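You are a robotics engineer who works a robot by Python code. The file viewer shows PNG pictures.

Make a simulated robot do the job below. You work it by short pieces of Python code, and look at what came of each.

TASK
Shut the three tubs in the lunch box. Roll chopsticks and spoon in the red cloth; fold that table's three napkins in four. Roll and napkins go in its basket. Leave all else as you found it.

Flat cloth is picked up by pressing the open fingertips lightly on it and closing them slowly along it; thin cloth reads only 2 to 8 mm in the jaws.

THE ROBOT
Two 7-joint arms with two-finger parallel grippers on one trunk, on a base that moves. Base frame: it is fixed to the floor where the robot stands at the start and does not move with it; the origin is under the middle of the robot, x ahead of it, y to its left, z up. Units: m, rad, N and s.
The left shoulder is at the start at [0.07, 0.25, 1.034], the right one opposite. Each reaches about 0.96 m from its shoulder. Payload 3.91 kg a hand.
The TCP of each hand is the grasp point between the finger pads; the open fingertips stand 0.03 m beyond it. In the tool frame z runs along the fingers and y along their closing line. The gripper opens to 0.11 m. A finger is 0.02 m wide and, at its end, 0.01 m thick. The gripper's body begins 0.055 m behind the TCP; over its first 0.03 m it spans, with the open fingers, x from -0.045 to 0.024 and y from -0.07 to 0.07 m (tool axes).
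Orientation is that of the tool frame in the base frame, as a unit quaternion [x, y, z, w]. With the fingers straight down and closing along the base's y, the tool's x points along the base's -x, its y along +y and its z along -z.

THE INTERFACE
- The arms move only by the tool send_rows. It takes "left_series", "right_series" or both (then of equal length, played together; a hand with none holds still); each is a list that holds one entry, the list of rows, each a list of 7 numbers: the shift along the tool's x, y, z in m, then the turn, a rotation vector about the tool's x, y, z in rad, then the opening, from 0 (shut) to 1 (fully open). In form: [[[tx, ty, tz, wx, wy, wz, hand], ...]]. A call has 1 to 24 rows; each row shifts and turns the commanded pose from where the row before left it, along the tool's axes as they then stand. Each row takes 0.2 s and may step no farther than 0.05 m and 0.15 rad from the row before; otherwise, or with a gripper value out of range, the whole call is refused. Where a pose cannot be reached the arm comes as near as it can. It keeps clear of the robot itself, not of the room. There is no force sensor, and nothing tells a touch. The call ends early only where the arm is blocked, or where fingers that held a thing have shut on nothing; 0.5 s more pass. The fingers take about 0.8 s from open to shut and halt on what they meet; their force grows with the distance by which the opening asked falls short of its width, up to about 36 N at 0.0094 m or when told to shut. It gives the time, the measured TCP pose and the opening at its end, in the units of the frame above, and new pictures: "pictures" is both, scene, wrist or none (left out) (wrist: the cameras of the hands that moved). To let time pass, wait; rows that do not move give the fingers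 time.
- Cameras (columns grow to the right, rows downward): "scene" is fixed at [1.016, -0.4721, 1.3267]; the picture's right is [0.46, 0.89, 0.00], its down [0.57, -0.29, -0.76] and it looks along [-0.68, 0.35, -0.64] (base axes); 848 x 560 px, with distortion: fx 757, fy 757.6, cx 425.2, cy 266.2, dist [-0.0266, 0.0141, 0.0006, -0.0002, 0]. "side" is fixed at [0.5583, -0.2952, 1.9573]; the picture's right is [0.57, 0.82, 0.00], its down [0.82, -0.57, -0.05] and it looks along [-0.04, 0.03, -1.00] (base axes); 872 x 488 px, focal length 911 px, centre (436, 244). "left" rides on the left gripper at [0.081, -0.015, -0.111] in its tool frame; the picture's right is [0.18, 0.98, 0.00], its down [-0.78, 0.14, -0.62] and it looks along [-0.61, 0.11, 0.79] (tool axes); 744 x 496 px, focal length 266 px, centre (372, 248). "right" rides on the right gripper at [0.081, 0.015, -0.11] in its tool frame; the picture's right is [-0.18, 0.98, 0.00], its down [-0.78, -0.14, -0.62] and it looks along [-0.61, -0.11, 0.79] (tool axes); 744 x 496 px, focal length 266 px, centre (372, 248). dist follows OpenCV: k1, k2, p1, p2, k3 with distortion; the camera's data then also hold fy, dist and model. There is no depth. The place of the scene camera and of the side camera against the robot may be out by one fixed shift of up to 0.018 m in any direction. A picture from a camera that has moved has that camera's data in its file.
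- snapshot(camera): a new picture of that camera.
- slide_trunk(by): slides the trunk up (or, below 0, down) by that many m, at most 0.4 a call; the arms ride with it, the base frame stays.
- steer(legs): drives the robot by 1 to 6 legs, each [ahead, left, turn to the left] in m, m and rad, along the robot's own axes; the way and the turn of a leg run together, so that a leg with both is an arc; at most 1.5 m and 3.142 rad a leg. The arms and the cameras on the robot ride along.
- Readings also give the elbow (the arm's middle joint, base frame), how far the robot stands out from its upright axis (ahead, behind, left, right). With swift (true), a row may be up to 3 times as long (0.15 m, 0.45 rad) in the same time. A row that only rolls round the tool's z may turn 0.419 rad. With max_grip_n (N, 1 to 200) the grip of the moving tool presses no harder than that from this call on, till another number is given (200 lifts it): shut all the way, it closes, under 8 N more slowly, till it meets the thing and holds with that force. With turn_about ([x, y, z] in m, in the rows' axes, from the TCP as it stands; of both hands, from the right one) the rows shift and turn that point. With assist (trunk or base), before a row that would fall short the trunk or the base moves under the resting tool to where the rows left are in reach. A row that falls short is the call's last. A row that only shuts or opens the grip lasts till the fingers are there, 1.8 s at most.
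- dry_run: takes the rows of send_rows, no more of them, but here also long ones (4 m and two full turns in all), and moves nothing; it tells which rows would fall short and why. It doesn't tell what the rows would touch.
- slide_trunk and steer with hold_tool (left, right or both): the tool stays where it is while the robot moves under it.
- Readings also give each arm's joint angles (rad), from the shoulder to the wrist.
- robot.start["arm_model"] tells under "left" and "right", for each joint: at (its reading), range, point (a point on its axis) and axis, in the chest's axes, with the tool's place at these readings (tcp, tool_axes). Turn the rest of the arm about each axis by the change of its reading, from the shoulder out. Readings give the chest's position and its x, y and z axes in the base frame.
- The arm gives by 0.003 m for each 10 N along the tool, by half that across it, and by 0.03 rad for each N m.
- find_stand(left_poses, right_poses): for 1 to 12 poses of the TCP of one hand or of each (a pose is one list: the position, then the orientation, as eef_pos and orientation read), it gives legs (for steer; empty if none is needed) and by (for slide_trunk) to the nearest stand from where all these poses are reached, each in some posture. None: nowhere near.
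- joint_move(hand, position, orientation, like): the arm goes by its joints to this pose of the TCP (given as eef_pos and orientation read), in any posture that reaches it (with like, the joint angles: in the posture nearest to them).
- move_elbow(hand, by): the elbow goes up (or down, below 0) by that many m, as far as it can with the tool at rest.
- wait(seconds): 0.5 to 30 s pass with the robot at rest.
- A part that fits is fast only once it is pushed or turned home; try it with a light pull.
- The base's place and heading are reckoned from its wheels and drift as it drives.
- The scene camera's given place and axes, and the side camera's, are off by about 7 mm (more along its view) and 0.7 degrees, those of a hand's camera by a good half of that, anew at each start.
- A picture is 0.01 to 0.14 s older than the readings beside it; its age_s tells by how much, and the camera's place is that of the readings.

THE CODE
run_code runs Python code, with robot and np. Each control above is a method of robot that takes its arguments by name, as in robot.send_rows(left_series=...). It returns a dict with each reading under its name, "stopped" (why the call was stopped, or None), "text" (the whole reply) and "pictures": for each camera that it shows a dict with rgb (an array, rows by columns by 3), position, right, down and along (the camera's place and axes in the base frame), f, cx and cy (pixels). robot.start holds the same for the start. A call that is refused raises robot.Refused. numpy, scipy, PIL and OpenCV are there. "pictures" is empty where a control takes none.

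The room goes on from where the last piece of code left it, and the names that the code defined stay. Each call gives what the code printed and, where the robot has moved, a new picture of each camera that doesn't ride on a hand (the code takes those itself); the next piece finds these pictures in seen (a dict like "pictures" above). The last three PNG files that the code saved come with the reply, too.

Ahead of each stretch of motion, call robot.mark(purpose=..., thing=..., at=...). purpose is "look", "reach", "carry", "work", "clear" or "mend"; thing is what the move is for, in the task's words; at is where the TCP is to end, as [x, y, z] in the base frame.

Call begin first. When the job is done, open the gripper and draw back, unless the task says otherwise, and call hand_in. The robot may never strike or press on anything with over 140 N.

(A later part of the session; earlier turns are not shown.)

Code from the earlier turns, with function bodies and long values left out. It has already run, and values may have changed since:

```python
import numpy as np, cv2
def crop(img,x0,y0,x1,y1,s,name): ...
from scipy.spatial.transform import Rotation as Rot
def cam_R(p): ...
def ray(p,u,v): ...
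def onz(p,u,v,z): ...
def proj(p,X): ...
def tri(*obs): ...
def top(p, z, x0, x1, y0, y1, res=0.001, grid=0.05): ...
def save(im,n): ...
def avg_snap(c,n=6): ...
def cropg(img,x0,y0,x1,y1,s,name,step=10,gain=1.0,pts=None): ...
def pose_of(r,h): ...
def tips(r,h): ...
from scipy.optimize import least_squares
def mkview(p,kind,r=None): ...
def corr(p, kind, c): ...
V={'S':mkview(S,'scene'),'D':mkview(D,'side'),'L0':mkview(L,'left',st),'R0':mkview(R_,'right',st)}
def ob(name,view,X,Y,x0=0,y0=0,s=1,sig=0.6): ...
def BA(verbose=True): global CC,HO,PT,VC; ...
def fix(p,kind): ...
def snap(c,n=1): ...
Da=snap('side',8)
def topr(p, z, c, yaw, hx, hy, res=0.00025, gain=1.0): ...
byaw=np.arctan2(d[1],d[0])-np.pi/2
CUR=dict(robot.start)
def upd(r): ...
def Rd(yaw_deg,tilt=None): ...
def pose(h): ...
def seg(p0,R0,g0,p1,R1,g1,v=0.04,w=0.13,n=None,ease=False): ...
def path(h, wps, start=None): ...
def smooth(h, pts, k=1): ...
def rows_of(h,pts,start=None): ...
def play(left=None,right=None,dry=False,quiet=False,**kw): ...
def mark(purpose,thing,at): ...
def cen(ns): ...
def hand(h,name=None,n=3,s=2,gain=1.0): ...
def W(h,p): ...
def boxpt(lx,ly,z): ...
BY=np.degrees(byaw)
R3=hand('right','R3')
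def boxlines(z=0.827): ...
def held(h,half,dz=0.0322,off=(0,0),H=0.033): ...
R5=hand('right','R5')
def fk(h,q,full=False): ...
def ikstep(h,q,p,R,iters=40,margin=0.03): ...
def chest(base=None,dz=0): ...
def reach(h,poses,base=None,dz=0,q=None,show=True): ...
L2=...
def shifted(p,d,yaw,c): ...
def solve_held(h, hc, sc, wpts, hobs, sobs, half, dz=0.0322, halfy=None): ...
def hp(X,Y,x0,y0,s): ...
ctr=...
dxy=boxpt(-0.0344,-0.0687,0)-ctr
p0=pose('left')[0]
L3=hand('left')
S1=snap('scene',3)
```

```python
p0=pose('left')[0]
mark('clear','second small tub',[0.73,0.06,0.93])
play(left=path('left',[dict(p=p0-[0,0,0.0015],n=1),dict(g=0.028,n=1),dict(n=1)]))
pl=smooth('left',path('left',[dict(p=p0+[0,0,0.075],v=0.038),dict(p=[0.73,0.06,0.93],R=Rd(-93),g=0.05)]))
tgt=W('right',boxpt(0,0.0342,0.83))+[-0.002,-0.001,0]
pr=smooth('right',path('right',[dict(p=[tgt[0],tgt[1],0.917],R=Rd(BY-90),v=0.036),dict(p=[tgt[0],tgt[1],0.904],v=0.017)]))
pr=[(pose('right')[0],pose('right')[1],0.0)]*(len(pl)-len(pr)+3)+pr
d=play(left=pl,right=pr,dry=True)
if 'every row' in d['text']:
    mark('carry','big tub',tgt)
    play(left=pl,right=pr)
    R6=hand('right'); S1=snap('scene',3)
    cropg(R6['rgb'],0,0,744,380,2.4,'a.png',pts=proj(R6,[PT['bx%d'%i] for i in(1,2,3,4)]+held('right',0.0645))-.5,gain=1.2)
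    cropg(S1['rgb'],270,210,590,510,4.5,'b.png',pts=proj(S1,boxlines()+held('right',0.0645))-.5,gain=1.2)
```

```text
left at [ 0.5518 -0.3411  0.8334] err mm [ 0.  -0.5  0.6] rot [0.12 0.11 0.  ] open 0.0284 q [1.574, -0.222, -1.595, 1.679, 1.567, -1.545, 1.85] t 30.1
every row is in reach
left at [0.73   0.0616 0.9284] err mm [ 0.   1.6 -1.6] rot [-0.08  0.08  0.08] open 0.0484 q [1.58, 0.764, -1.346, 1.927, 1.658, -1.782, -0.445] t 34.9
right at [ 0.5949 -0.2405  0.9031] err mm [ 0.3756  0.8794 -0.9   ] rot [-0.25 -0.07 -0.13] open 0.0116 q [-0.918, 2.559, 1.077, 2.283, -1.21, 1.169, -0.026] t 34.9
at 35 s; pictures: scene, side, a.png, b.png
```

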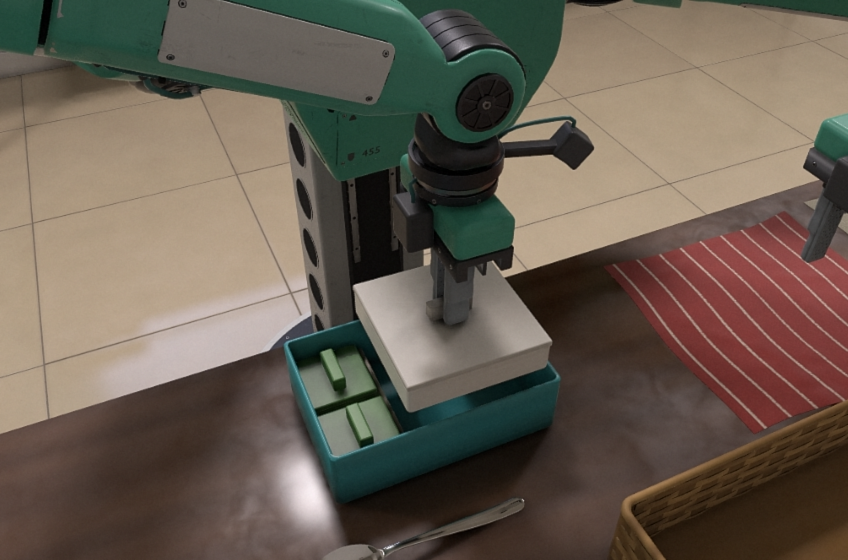

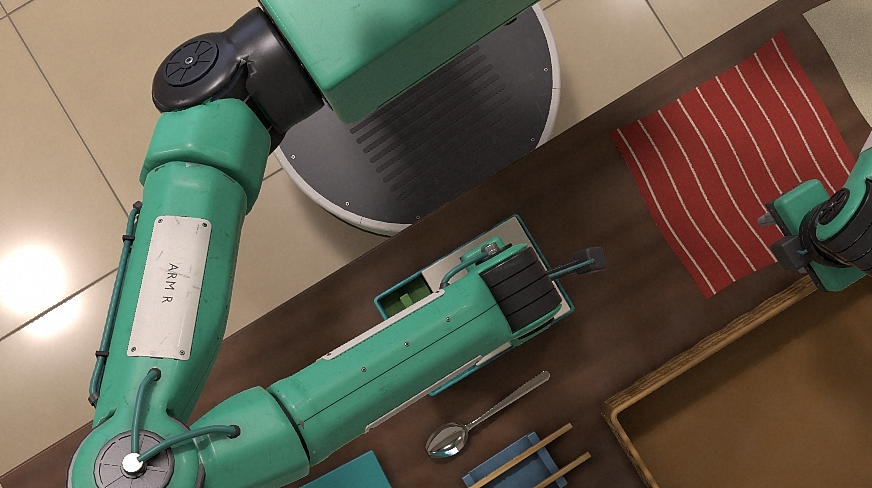

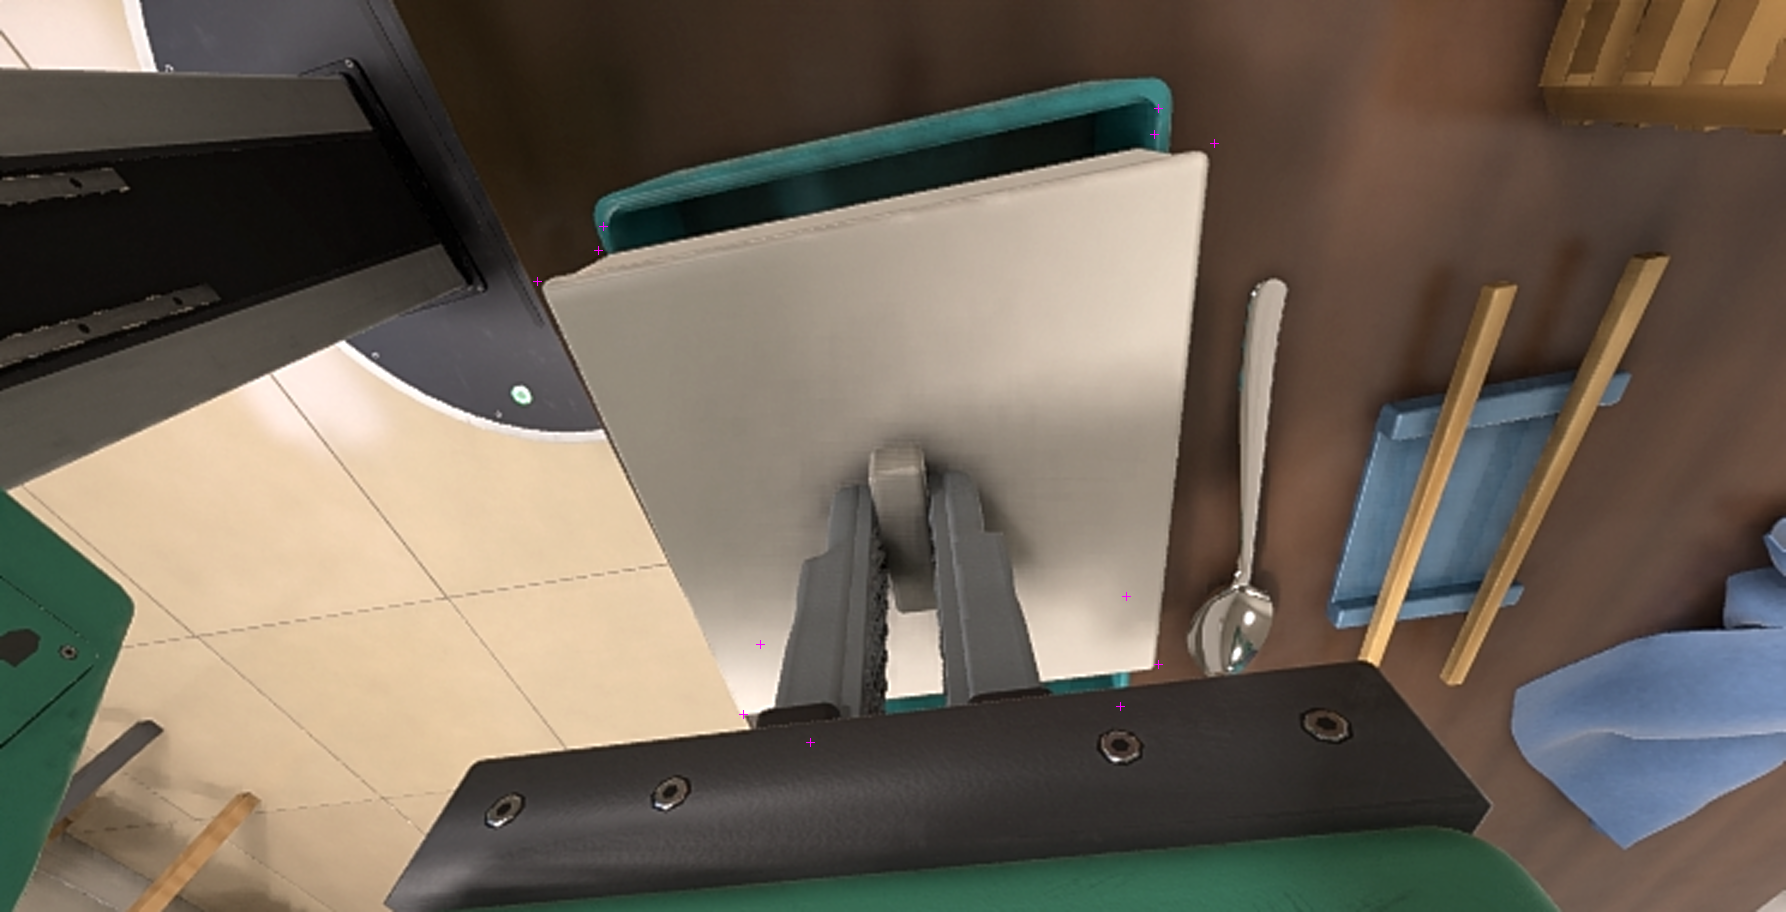

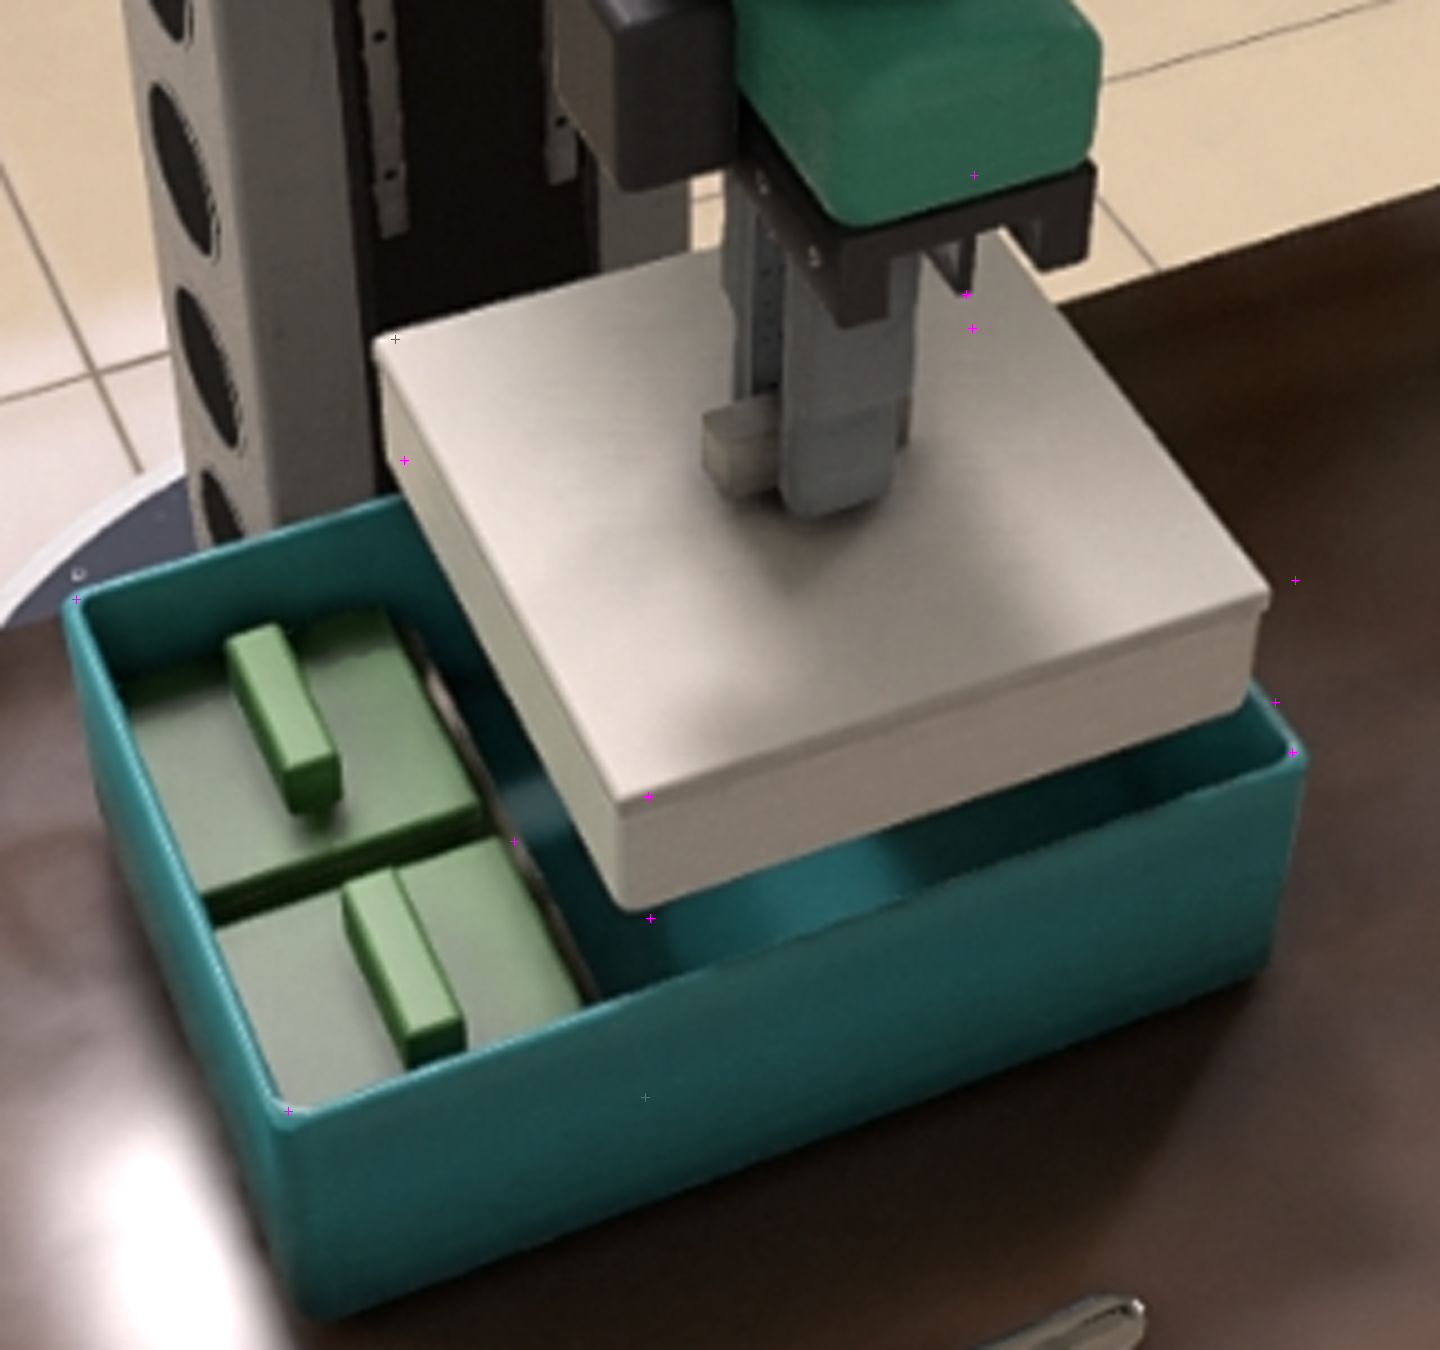

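```python
ctr,x=solve_held('right',R6,S1,[(PT['bx2'],*hp(604,213,0,0,2.4)),(PT['bx3'],*hp(1159,91,0,0,2.4))],
 [((1,-1),*hp(541,281,0,0,2.4)),((1,1),*hp(1210,151,0,0,2.4)),((-1,1),*hp(1156,668,0,0,2.4)),((-1,-1),*hp(744,716,0,0,2.4))],
 [((-1,-1),*hp(372,341,270,210,4.5)),((-1,1),*hp(620,803,270,210,4.5)),((1,1),*hp(1271,591,270,210,4.5))],0.064)
print(ctr,boxpt(0,0.0342,0.8015))
D1=snap('side',6)
a=topr(D1,ctr[2],boxpt(0,0.0342,0),byaw,0.08,0.08,0.0002,1.3)
cv2.rectangle(a,(400-322,400-322),(400+322,400+322),(255,0,255),1)
b=topr(S1,ctr[2],boxpt(0,0.0342,0),byaw,0.08,0.08,0.0002,1.3)
cv2.rectangle(b,(400-322,400-322),(400+322,400+322),(255,0,255),1)
save(np.hstack([a,b]),'a.png')
```

```text
hand off [-0.9194 -2.8231  1.172 ] -0.17948123678807934 in hand [-1.3847 -0.3323  1.6312] 0.2697663964204852 scale 0.014244910927085548 res 1.699460369718874
[ 0.5936 -0.2432  0.8714] [ 0.5966 -0.2387  0.8015]
at 35 s; pictures: a.png
```

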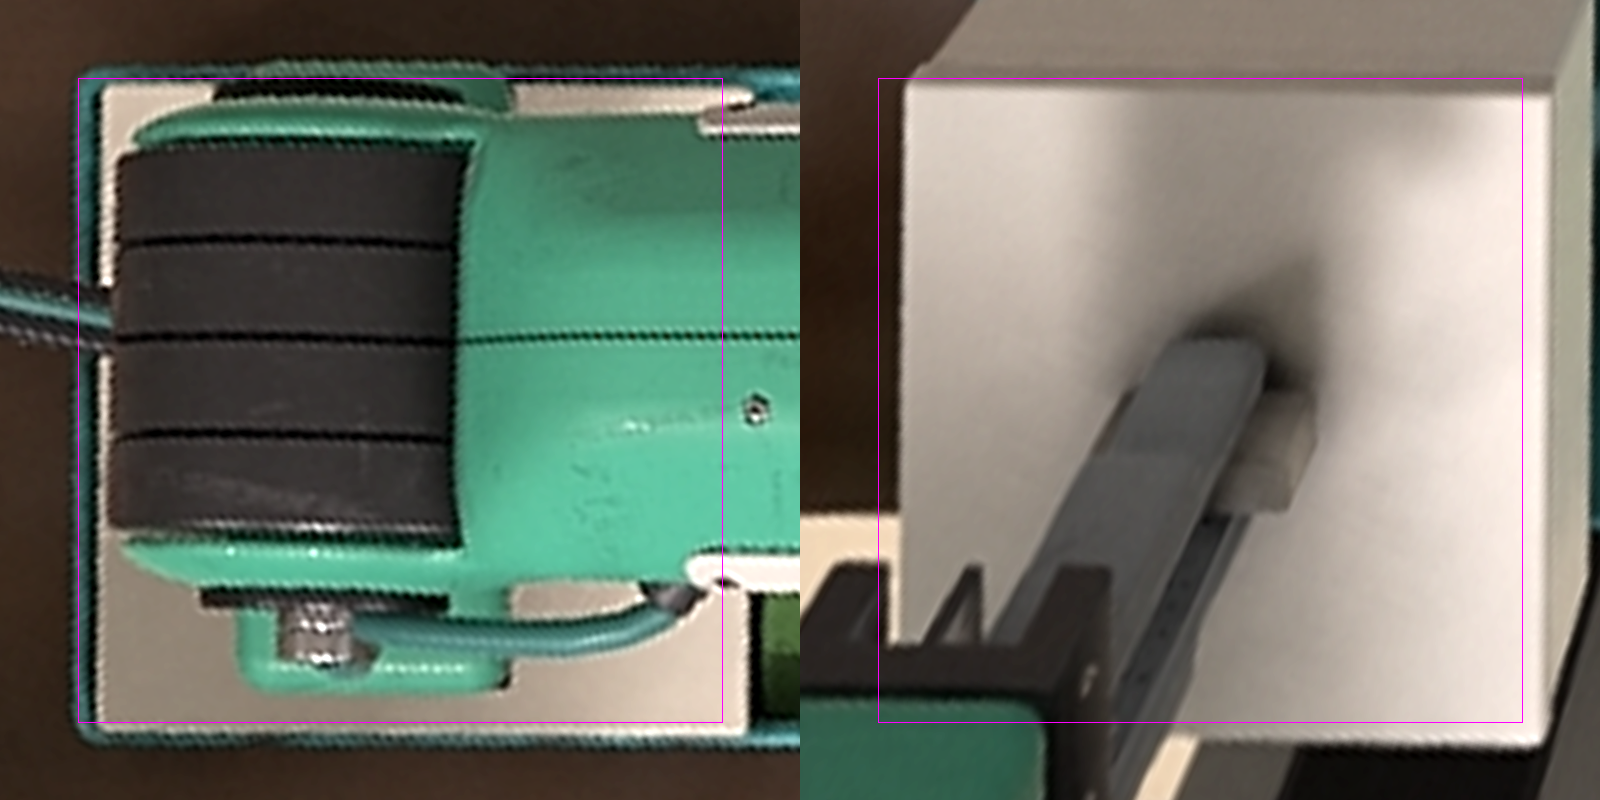

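```python
p0,R0=pose('right')
dxy=boxpt(0.0022,0.0046,0)-boxpt(0,0,0)
Rn=Rot.from_euler('z',0.4,degrees=True).as_matrix()@Rot.from_rotvec(np.radians([0.25,0.07,0])).as_matrix()@R0
pts=path('right',[dict(p=p0+dxy+[0,0,-0.004],R=Rn,n=2),dict(p=p0+dxy+[0,0,-0.03],v=0.009)])
full=pts+[(np.array([*pts[-1][0][:2],z]),Rn,0) for z in (0.86,0.845,0.832)]
d=play(right=full,dry=True)
if 'every row' in d['text']:
    play(right=pts)
    R7=hand('right'); D1=snap('side',4); S1=snap('scene',3)
    z=ctr[2]+pose('right')[0][2]-p0[2]
    a=topr(D1,z,boxpt(0,0.0342,0),byaw,0.08,0.08,0.0002,1.3); cv2.rectangle(a,(400-322,400-322),(400+322,400+322),(255,0,255),1)
    b=topr(S1,z,boxpt(0,0.0342,0),byaw,0.08,0.08,0.0002,1.3); cv2.rectangle(b,(400-322,400-322),(400+322,400+322),(255,0,255),1)
    save(np.hstack([a,b]),'a.png')
```

```text
every row is in reach
right at [ 0.5973 -0.2367  0.8726] err mm [-0.0531 -0.6702 -0.5   ] rot [ 0.15 -0.16  0.17] open 0.0116 q [-1.028, 2.56, 1.096, 2.286, -1.323, 1.169, 0.024] t 36.3
at 36 s; pictures: scene, side, a.png
```

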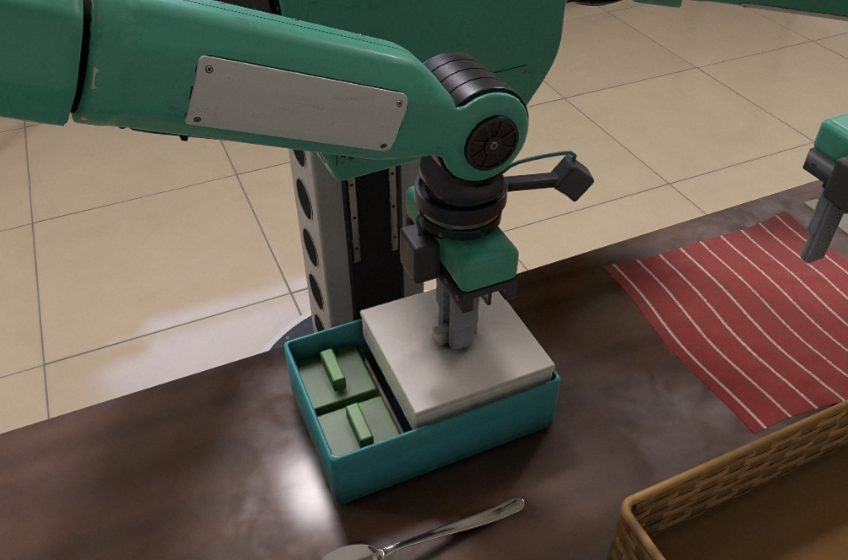

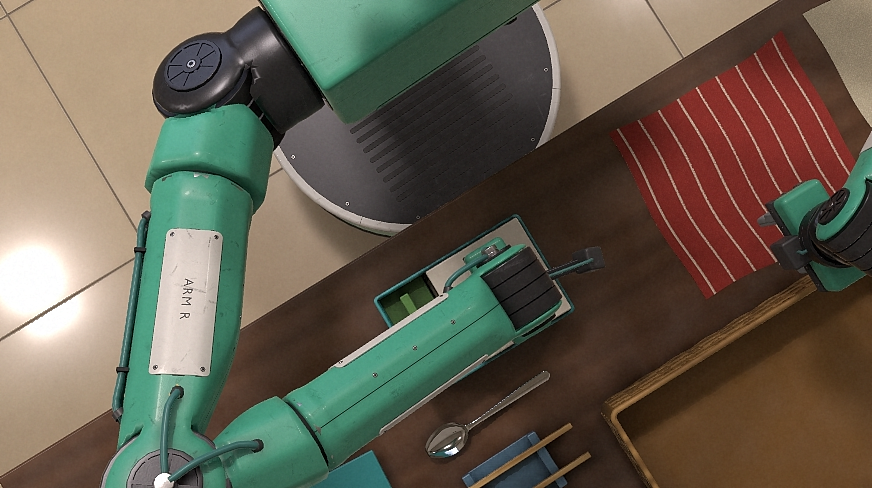

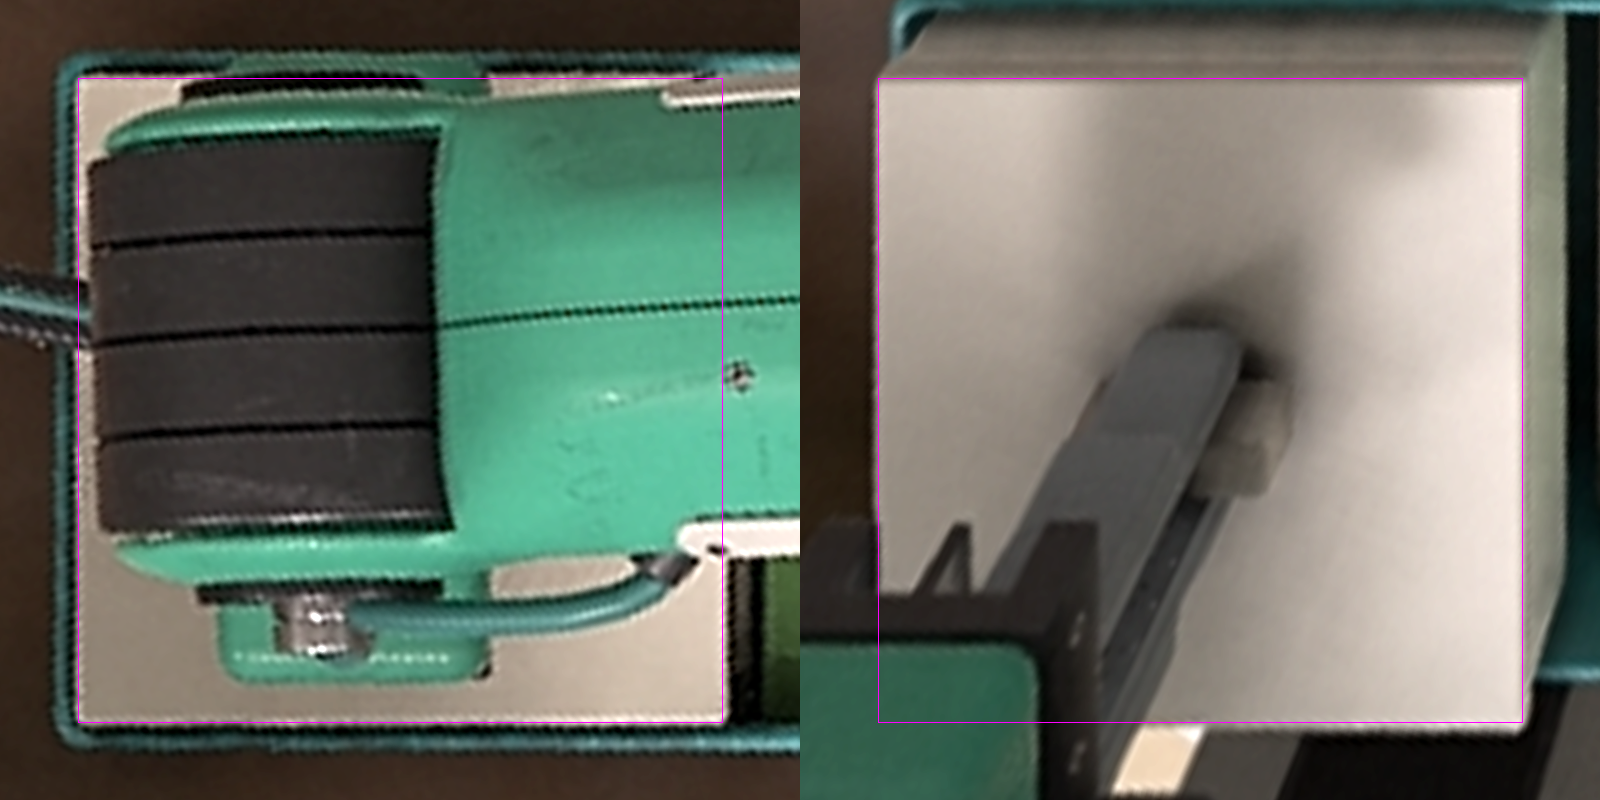

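```python
p0,R0=pose('right')
play(right=path('right',[dict(p=[p0[0],p0[1]+0.0003,0.8315],v=0.009)]))
print(tri((fix(V['R5']['p'],'right'),1208/2.4,536/2.4),(fix(V['R5']['p'],'right'),1208/2.4,536/2.4+.01)) if 0 else '')
print('lid corner',tri((R3,150+324/3,709/3),(Da,140+1391/6,310+839/6),(L2,150+246/3,733/3)))
print('handle +y end top',tri((R5,1682/2.4,22/2.4),(R3,150+205/3,893/3)))
for z in (0.768,0.772,0.776): print(z,onz(R5,1208/2.4,536/2.4,z),onz(R5,1605/2.4,502/2.4,z))
for z in (0.79,0.795,0.80): print(z,onz(R5,1682/2.4,22/2.4,z),onz(R5,1542/2.4,340/2.4,z))
S1=snap('scene',2)
cropg(S1['rgb'],270,210,590,510,3,'b.png',gain=1.2)
```

```text
right at [ 0.5968 -0.2365  0.832 ] err mm [-0.5 -0.1  0.5] rot [ 0.16 -0.17 -0.16] open 0.0116 q [-1.154, 2.56, 1.098, 2.292, -1.461, 1.169, 0.084] t 37.6

lid corner (array([ 0.6777, -0.486 ,  0.7694]), [0.0034, 0.0013, 0.0022])
handle +y end top (array([ 0.7441, -0.5664,  0.7851]), [0.0015, 0.0015])
0.768 [ 0.6536 -0.6998  0.768 ] [ 0.7996 -0.718   0.768 ]
0.772 [ 0.6519 -0.6968  0.772 ] [ 0.7951 -0.7146  0.772 ]
0.776 [ 0.6502 -0.6938  0.776 ] [ 0.7907 -0.7112  0.776 ]
0.79 [ 0.7376 -0.5655  0.79  ] [ 0.7336 -0.635   0.79  ]
0.795 [ 0.7331 -0.5648  0.795 ] [ 0.7292 -0.6325  0.795 ]
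0.8 [ 0.7285 -0.5641  0.8   ] [ 0.7247 -0.6299  0.8   ]
at 38 s; pictures: scene, side, b.png
```

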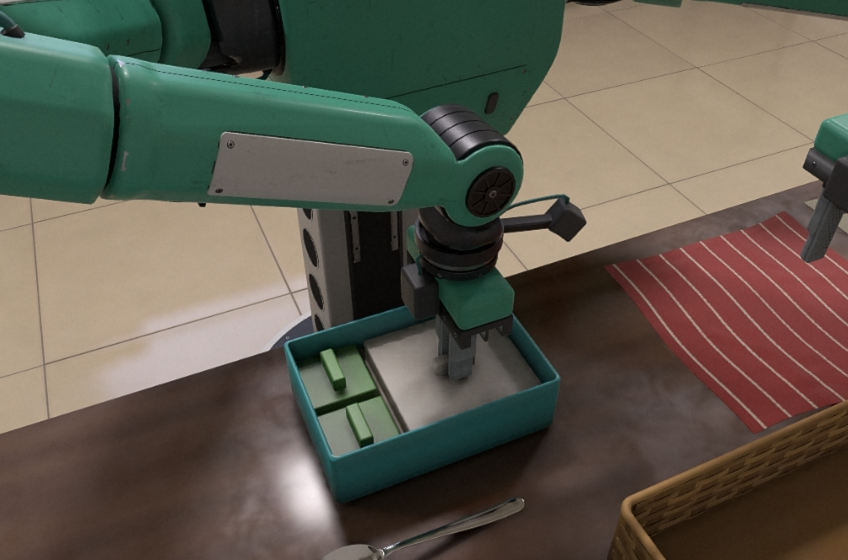

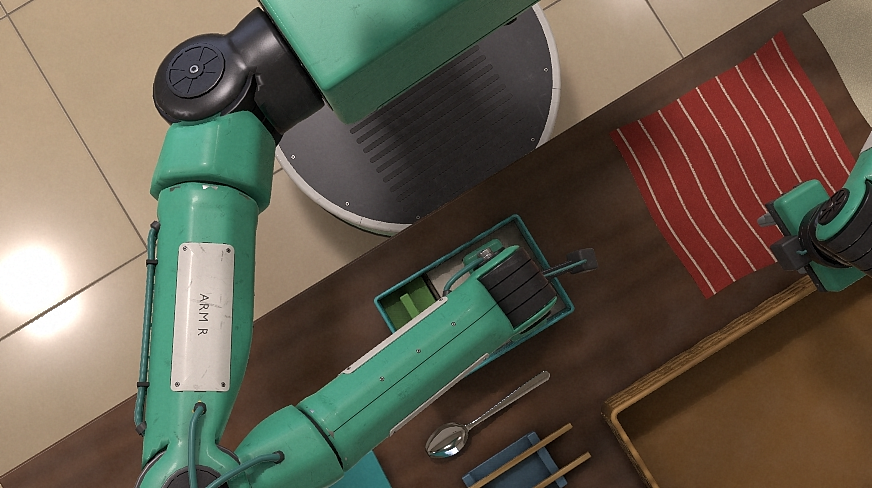

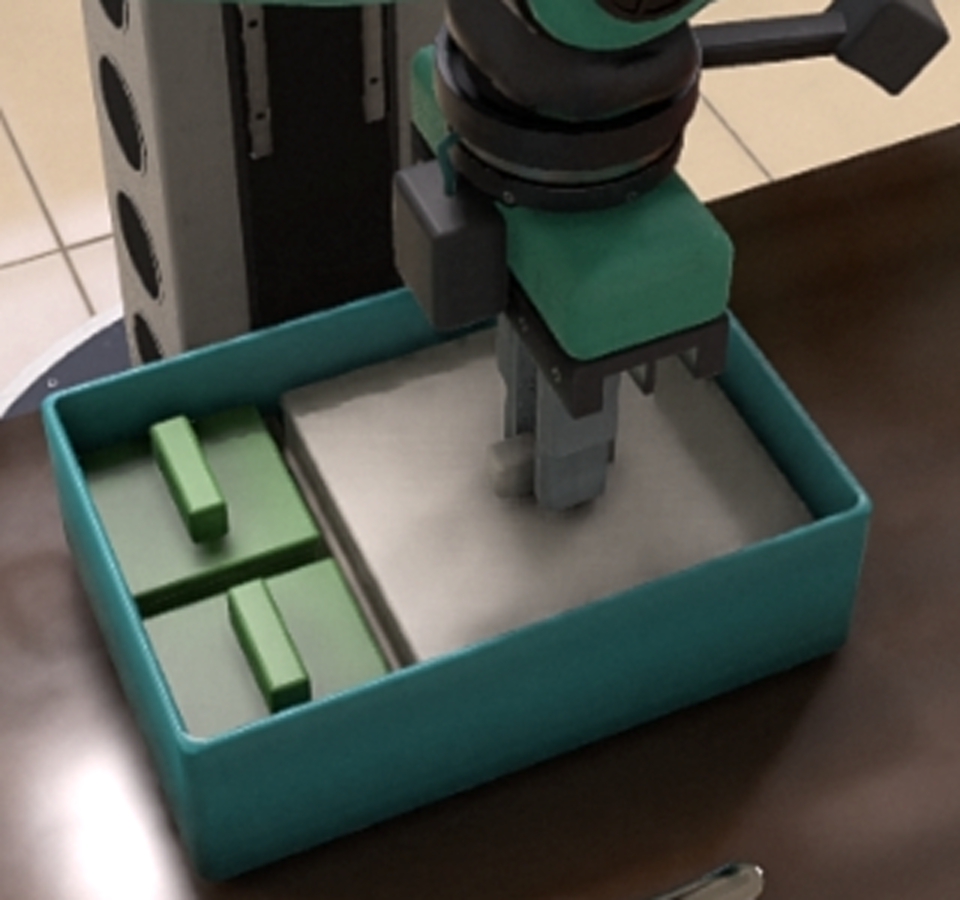

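```python
p0,R0=pose('right')
mark('clear','big tub',p0+[0,0,0.06])
play(right=path('right',[dict(g=0.03,n=1)]),quiet=True)
gl=np.array([0.737,-0.599,0.855])
pts=smooth('right',path('right',[dict(p=p0+[0,0,0.06],v=0.03),dict(p=[gl[0]-0.01,gl[1]+0.02,0.89],R=Rd(-97),g=0.045),dict(p=gl,v=0.02)]))
d=play(right=pts,dry=True)
if 'every row' in d['text']:
    mark('reach','lunch box lid',[0.737,-0.6,0.807])
    play(right=pts)
    R8=hand('right'); r8=dict(CUR)
    cropg(R8['rgb'],0,0,744,380,2.4,'a.png',gain=1.1)
    L4=hand('left'); save(L4['rgb'],'b.png')
```

```text
every row is in reach
right at [ 0.7386 -0.5981  0.8541] err mm [ 1.6  0.9 -0.9] rot [0.19 0.48 0.11] open 0.0448 q [-0.857, 1.984, 0.688, 1.758, -1.337, 1.323, -1.005] t 42.7
at 43 s; pictures: scene, side, a.png, b.png
```

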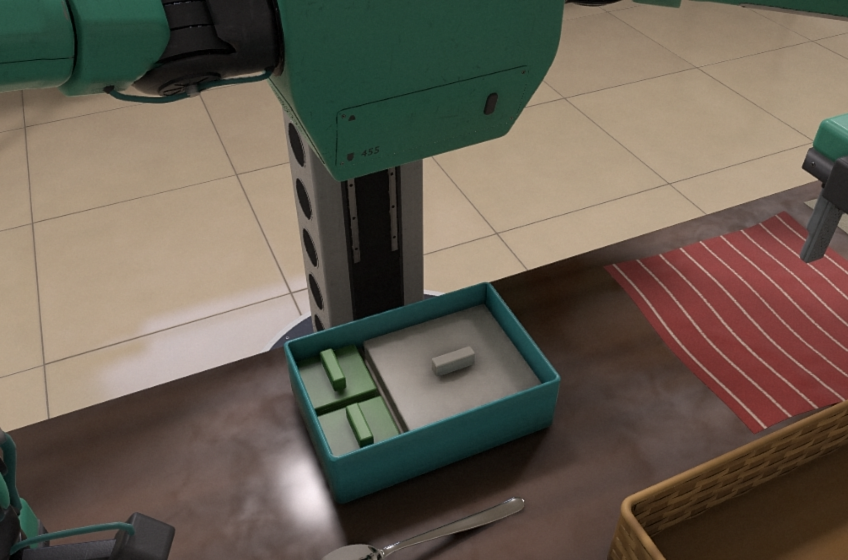

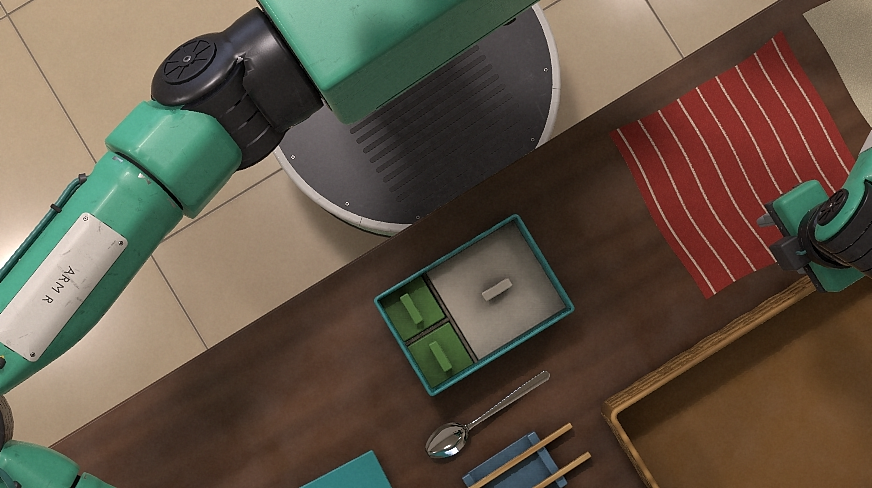

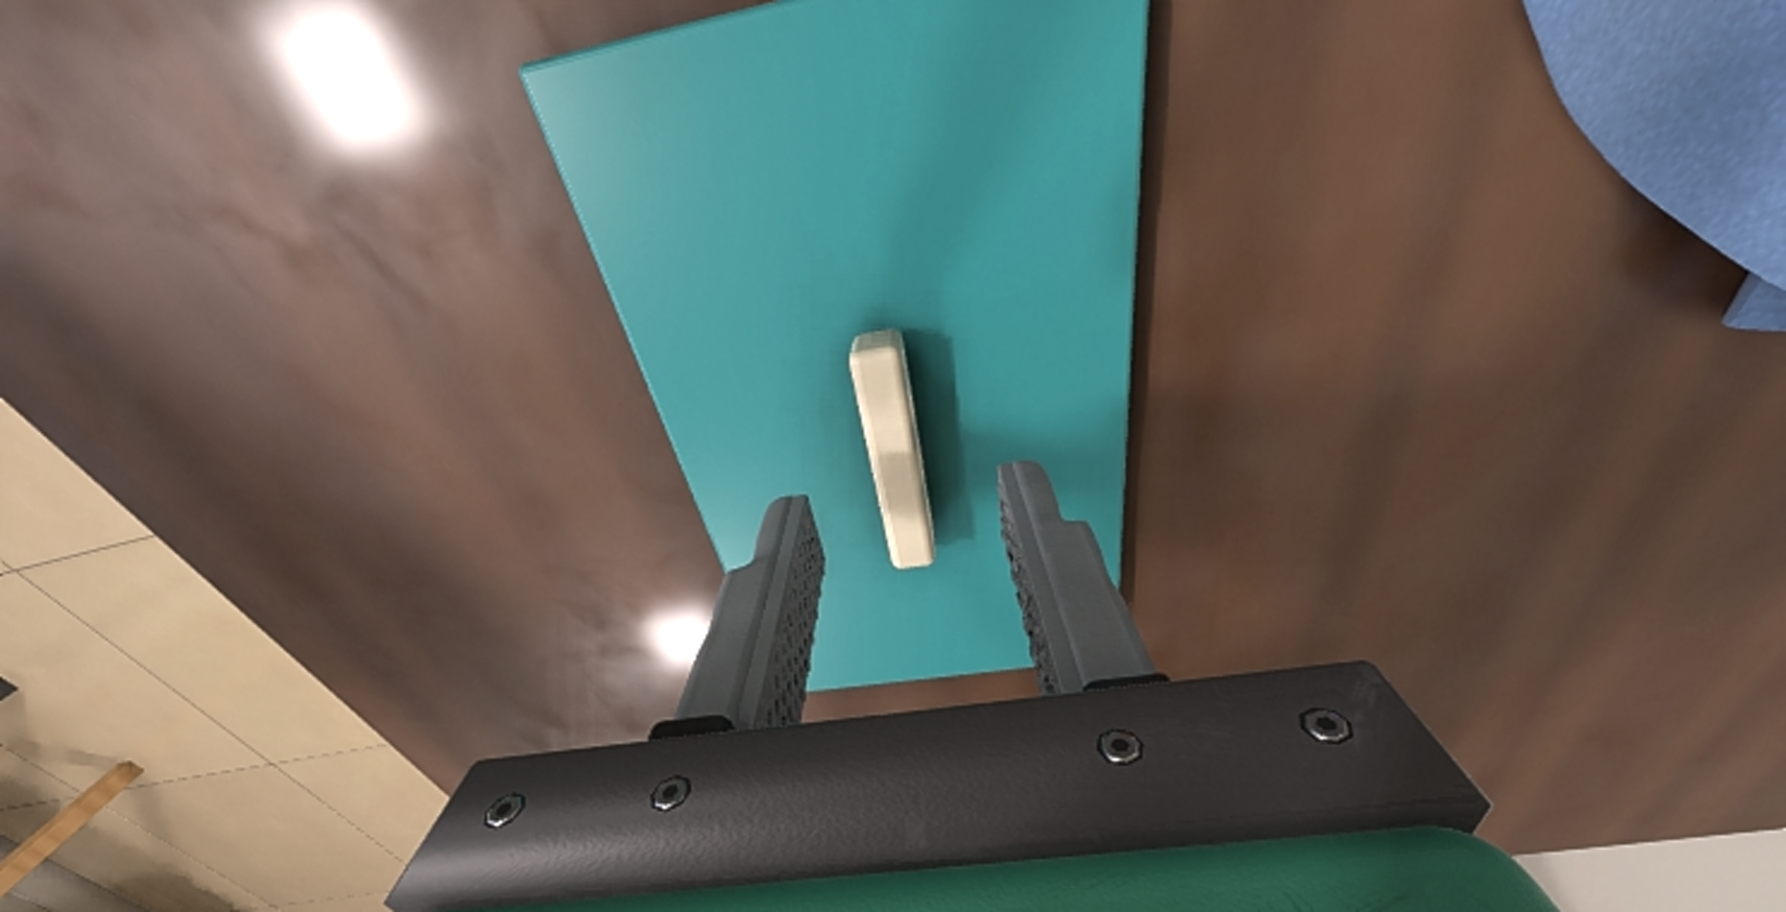

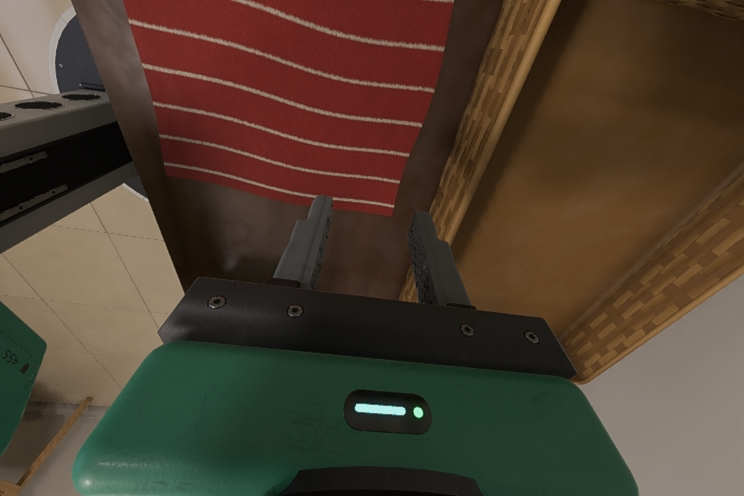

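```python
R5c=fix(V['R5']['p'],'right')
print('h+y',tri((R5c,1682/2.4,22/2.4),(R8,876/2.4,353/2.4)))
print('h-y',tri((R5c,1542/2.4,341/2.4),(R8,914/2.4,566/2.4)))
print('h+y base',tri((R5c,1597/2.4,40/2.4),(R8,853/2.4,338/2.4)))
print('corner',tri((R8,523/2.4,70/2.4),(R3,150+324/3,711/3)),onz(Da,140+1391/6,310+839/6,0.773),onz(R8,523/2.4,70/2.4,0.773))
for z in(0.772,0.775):
    a,b,c,d=[onz(R8,u/2.4,v/2.4,z) for u,v in((523,72),(724,570),(1148,0),(1120,590))]
    e,f=[onz(R8,u/2.4,v/2.4,z) for u,v in((808,691),(1033,667))]
    print(z,a,b,c,d,e,f,np.degrees(np.arctan2(*(a-b)[[0,1]])),np.degrees(np.arctan2(*(c-d)[[0,1]])))
print(onz(R8,876/2.4,353/2.4,0.791),onz(R8,914/2.4,566/2.4,0.791))
```

```text
h+y (array([ 0.7376, -0.566 ,  0.7902]), [0.0006, 0.0006])
h-y (array([ 0.7295, -0.6326,  0.7944]), [0.0004, 0.0004])
h+y base (array([ 0.7312, -0.5656,  0.7767]), [0.0009, 0.0009])
corner (array([ 0.6791, -0.4864,  0.7726]), [0.0023, 0.0023]) [ 0.6761 -0.4856  0.773 ] [ 0.6776 -0.4882  0.773 ]
0.772 [ 0.677  -0.4883  0.772 ] [ 0.6586 -0.6297  0.772 ] [ 0.8146 -0.5175  0.772 ] [ 0.7958 -0.6796  0.772 ] [ 0.6647 -0.6974  0.772 ] [ 0.7585 -0.7101  0.772 ] 7.408672593208074 6.643316134626003
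0.775 [ 0.6783 -0.4888  0.775 ] [ 0.6602 -0.6279  0.775 ] [ 0.8138 -0.5175  0.775 ] [ 0.7952 -0.6771  0.775 ] [ 0.6662 -0.6946  0.775 ] [ 0.7585 -0.707   0.775 ] 7.408672593208102 6.643316134626023
[ 0.7378 -0.5664  0.791 ] [ 0.7289 -0.6345  0.791 ]
at 43 s; pictures: none, as the robot has not moved
```

```python
g=W('right',[0.7336,-0.6,0.8075])
play(right=path('right',[dict(p=g+[0,0,0.014],R=Rd(-97.2),g=0.032,n=2),dict(p=g,g=0.03,n=2)]))
play(right=path('right',[dict(g=0.0,n=1)]),max_grip_n=30)
p0,R0=pose('right'); lid_z0=p0[2]
tgt=W('right',boxpt(0,0,0))+[0.001,0.003,0]; tgt[2]=p0[2]+0.064+0.012
pts=smooth('right',path('right',[dict(p=p0+[0,0,0.02],n=1),dict(p=p0+[-0.01,0.01,0.09],v=0.036),dict(p=[tgt[0],tgt[1],p0[2]+0.095],R=Rd(BY-90),v=0.038),dict(p=tgt,v=0.012)]))
d=play(right=pts,dry=True)
if 'every row' in d['text']:
    mark('carry','lunch box lid',tgt-[0,0,0.02])
    play(right=pts)
    R9=hand('right'); D1=snap('side',4); S1=snap('scene',4)
    cropg(R9['rgb'],0,0,744,380,2.4,'a.png',pts=proj(R9,[PT['bx%d'%i] for i in(1,2,3,4)])-.5,gain=1.2)
    cropg(S1['rgb'],270,210,590,510,4.5,'b.png',gain=1.2)
    z=0.775+pose('right')[0][2]-lid_z0
    def lidview(z):
        out=[]
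        for c in(D1,S1):
            a=topr(c,z,boxpt(0,0,0),byaw,0.085,0.12,0.0002,1.3); cv2.rectangle(a,(601-524,425-353),(601+524,425+353),(255,0,255),1); out.append(a)
        save(np.vstack(out),'c.png')
    lidview(z)
```

```text
right at [ 0.7331 -0.602   0.8073] err mm [-0.474  -0.3257  0.7883] rot [-0.09 -0.08 -0.09] open 0.0296 q [-0.897, 1.991, 0.607, 1.772, -1.375, 1.197, -0.988] t 44.0
right at [ 0.733  -0.6014  0.8067] err mm [-0.1  0.6 -0.6] rot [-0.01 -0.16  0.  ] open 0.0132 q [-0.897, 1.991, 0.607, 1.773, -1.375, 1.194, -0.988] t 45.0
every row is in reach
right at [ 0.5949 -0.2716  0.883 ] err mm [-0.7171 -0.0738  0.3   ] rot [-0.   -0.16  0.12] open 0.0132 q [-0.876, 2.508, 0.948, 2.321, -1.255, 1.098, -0.082] t 48.6
at 49 s; pictures: scene, side, a.png, b.png, c.png
```

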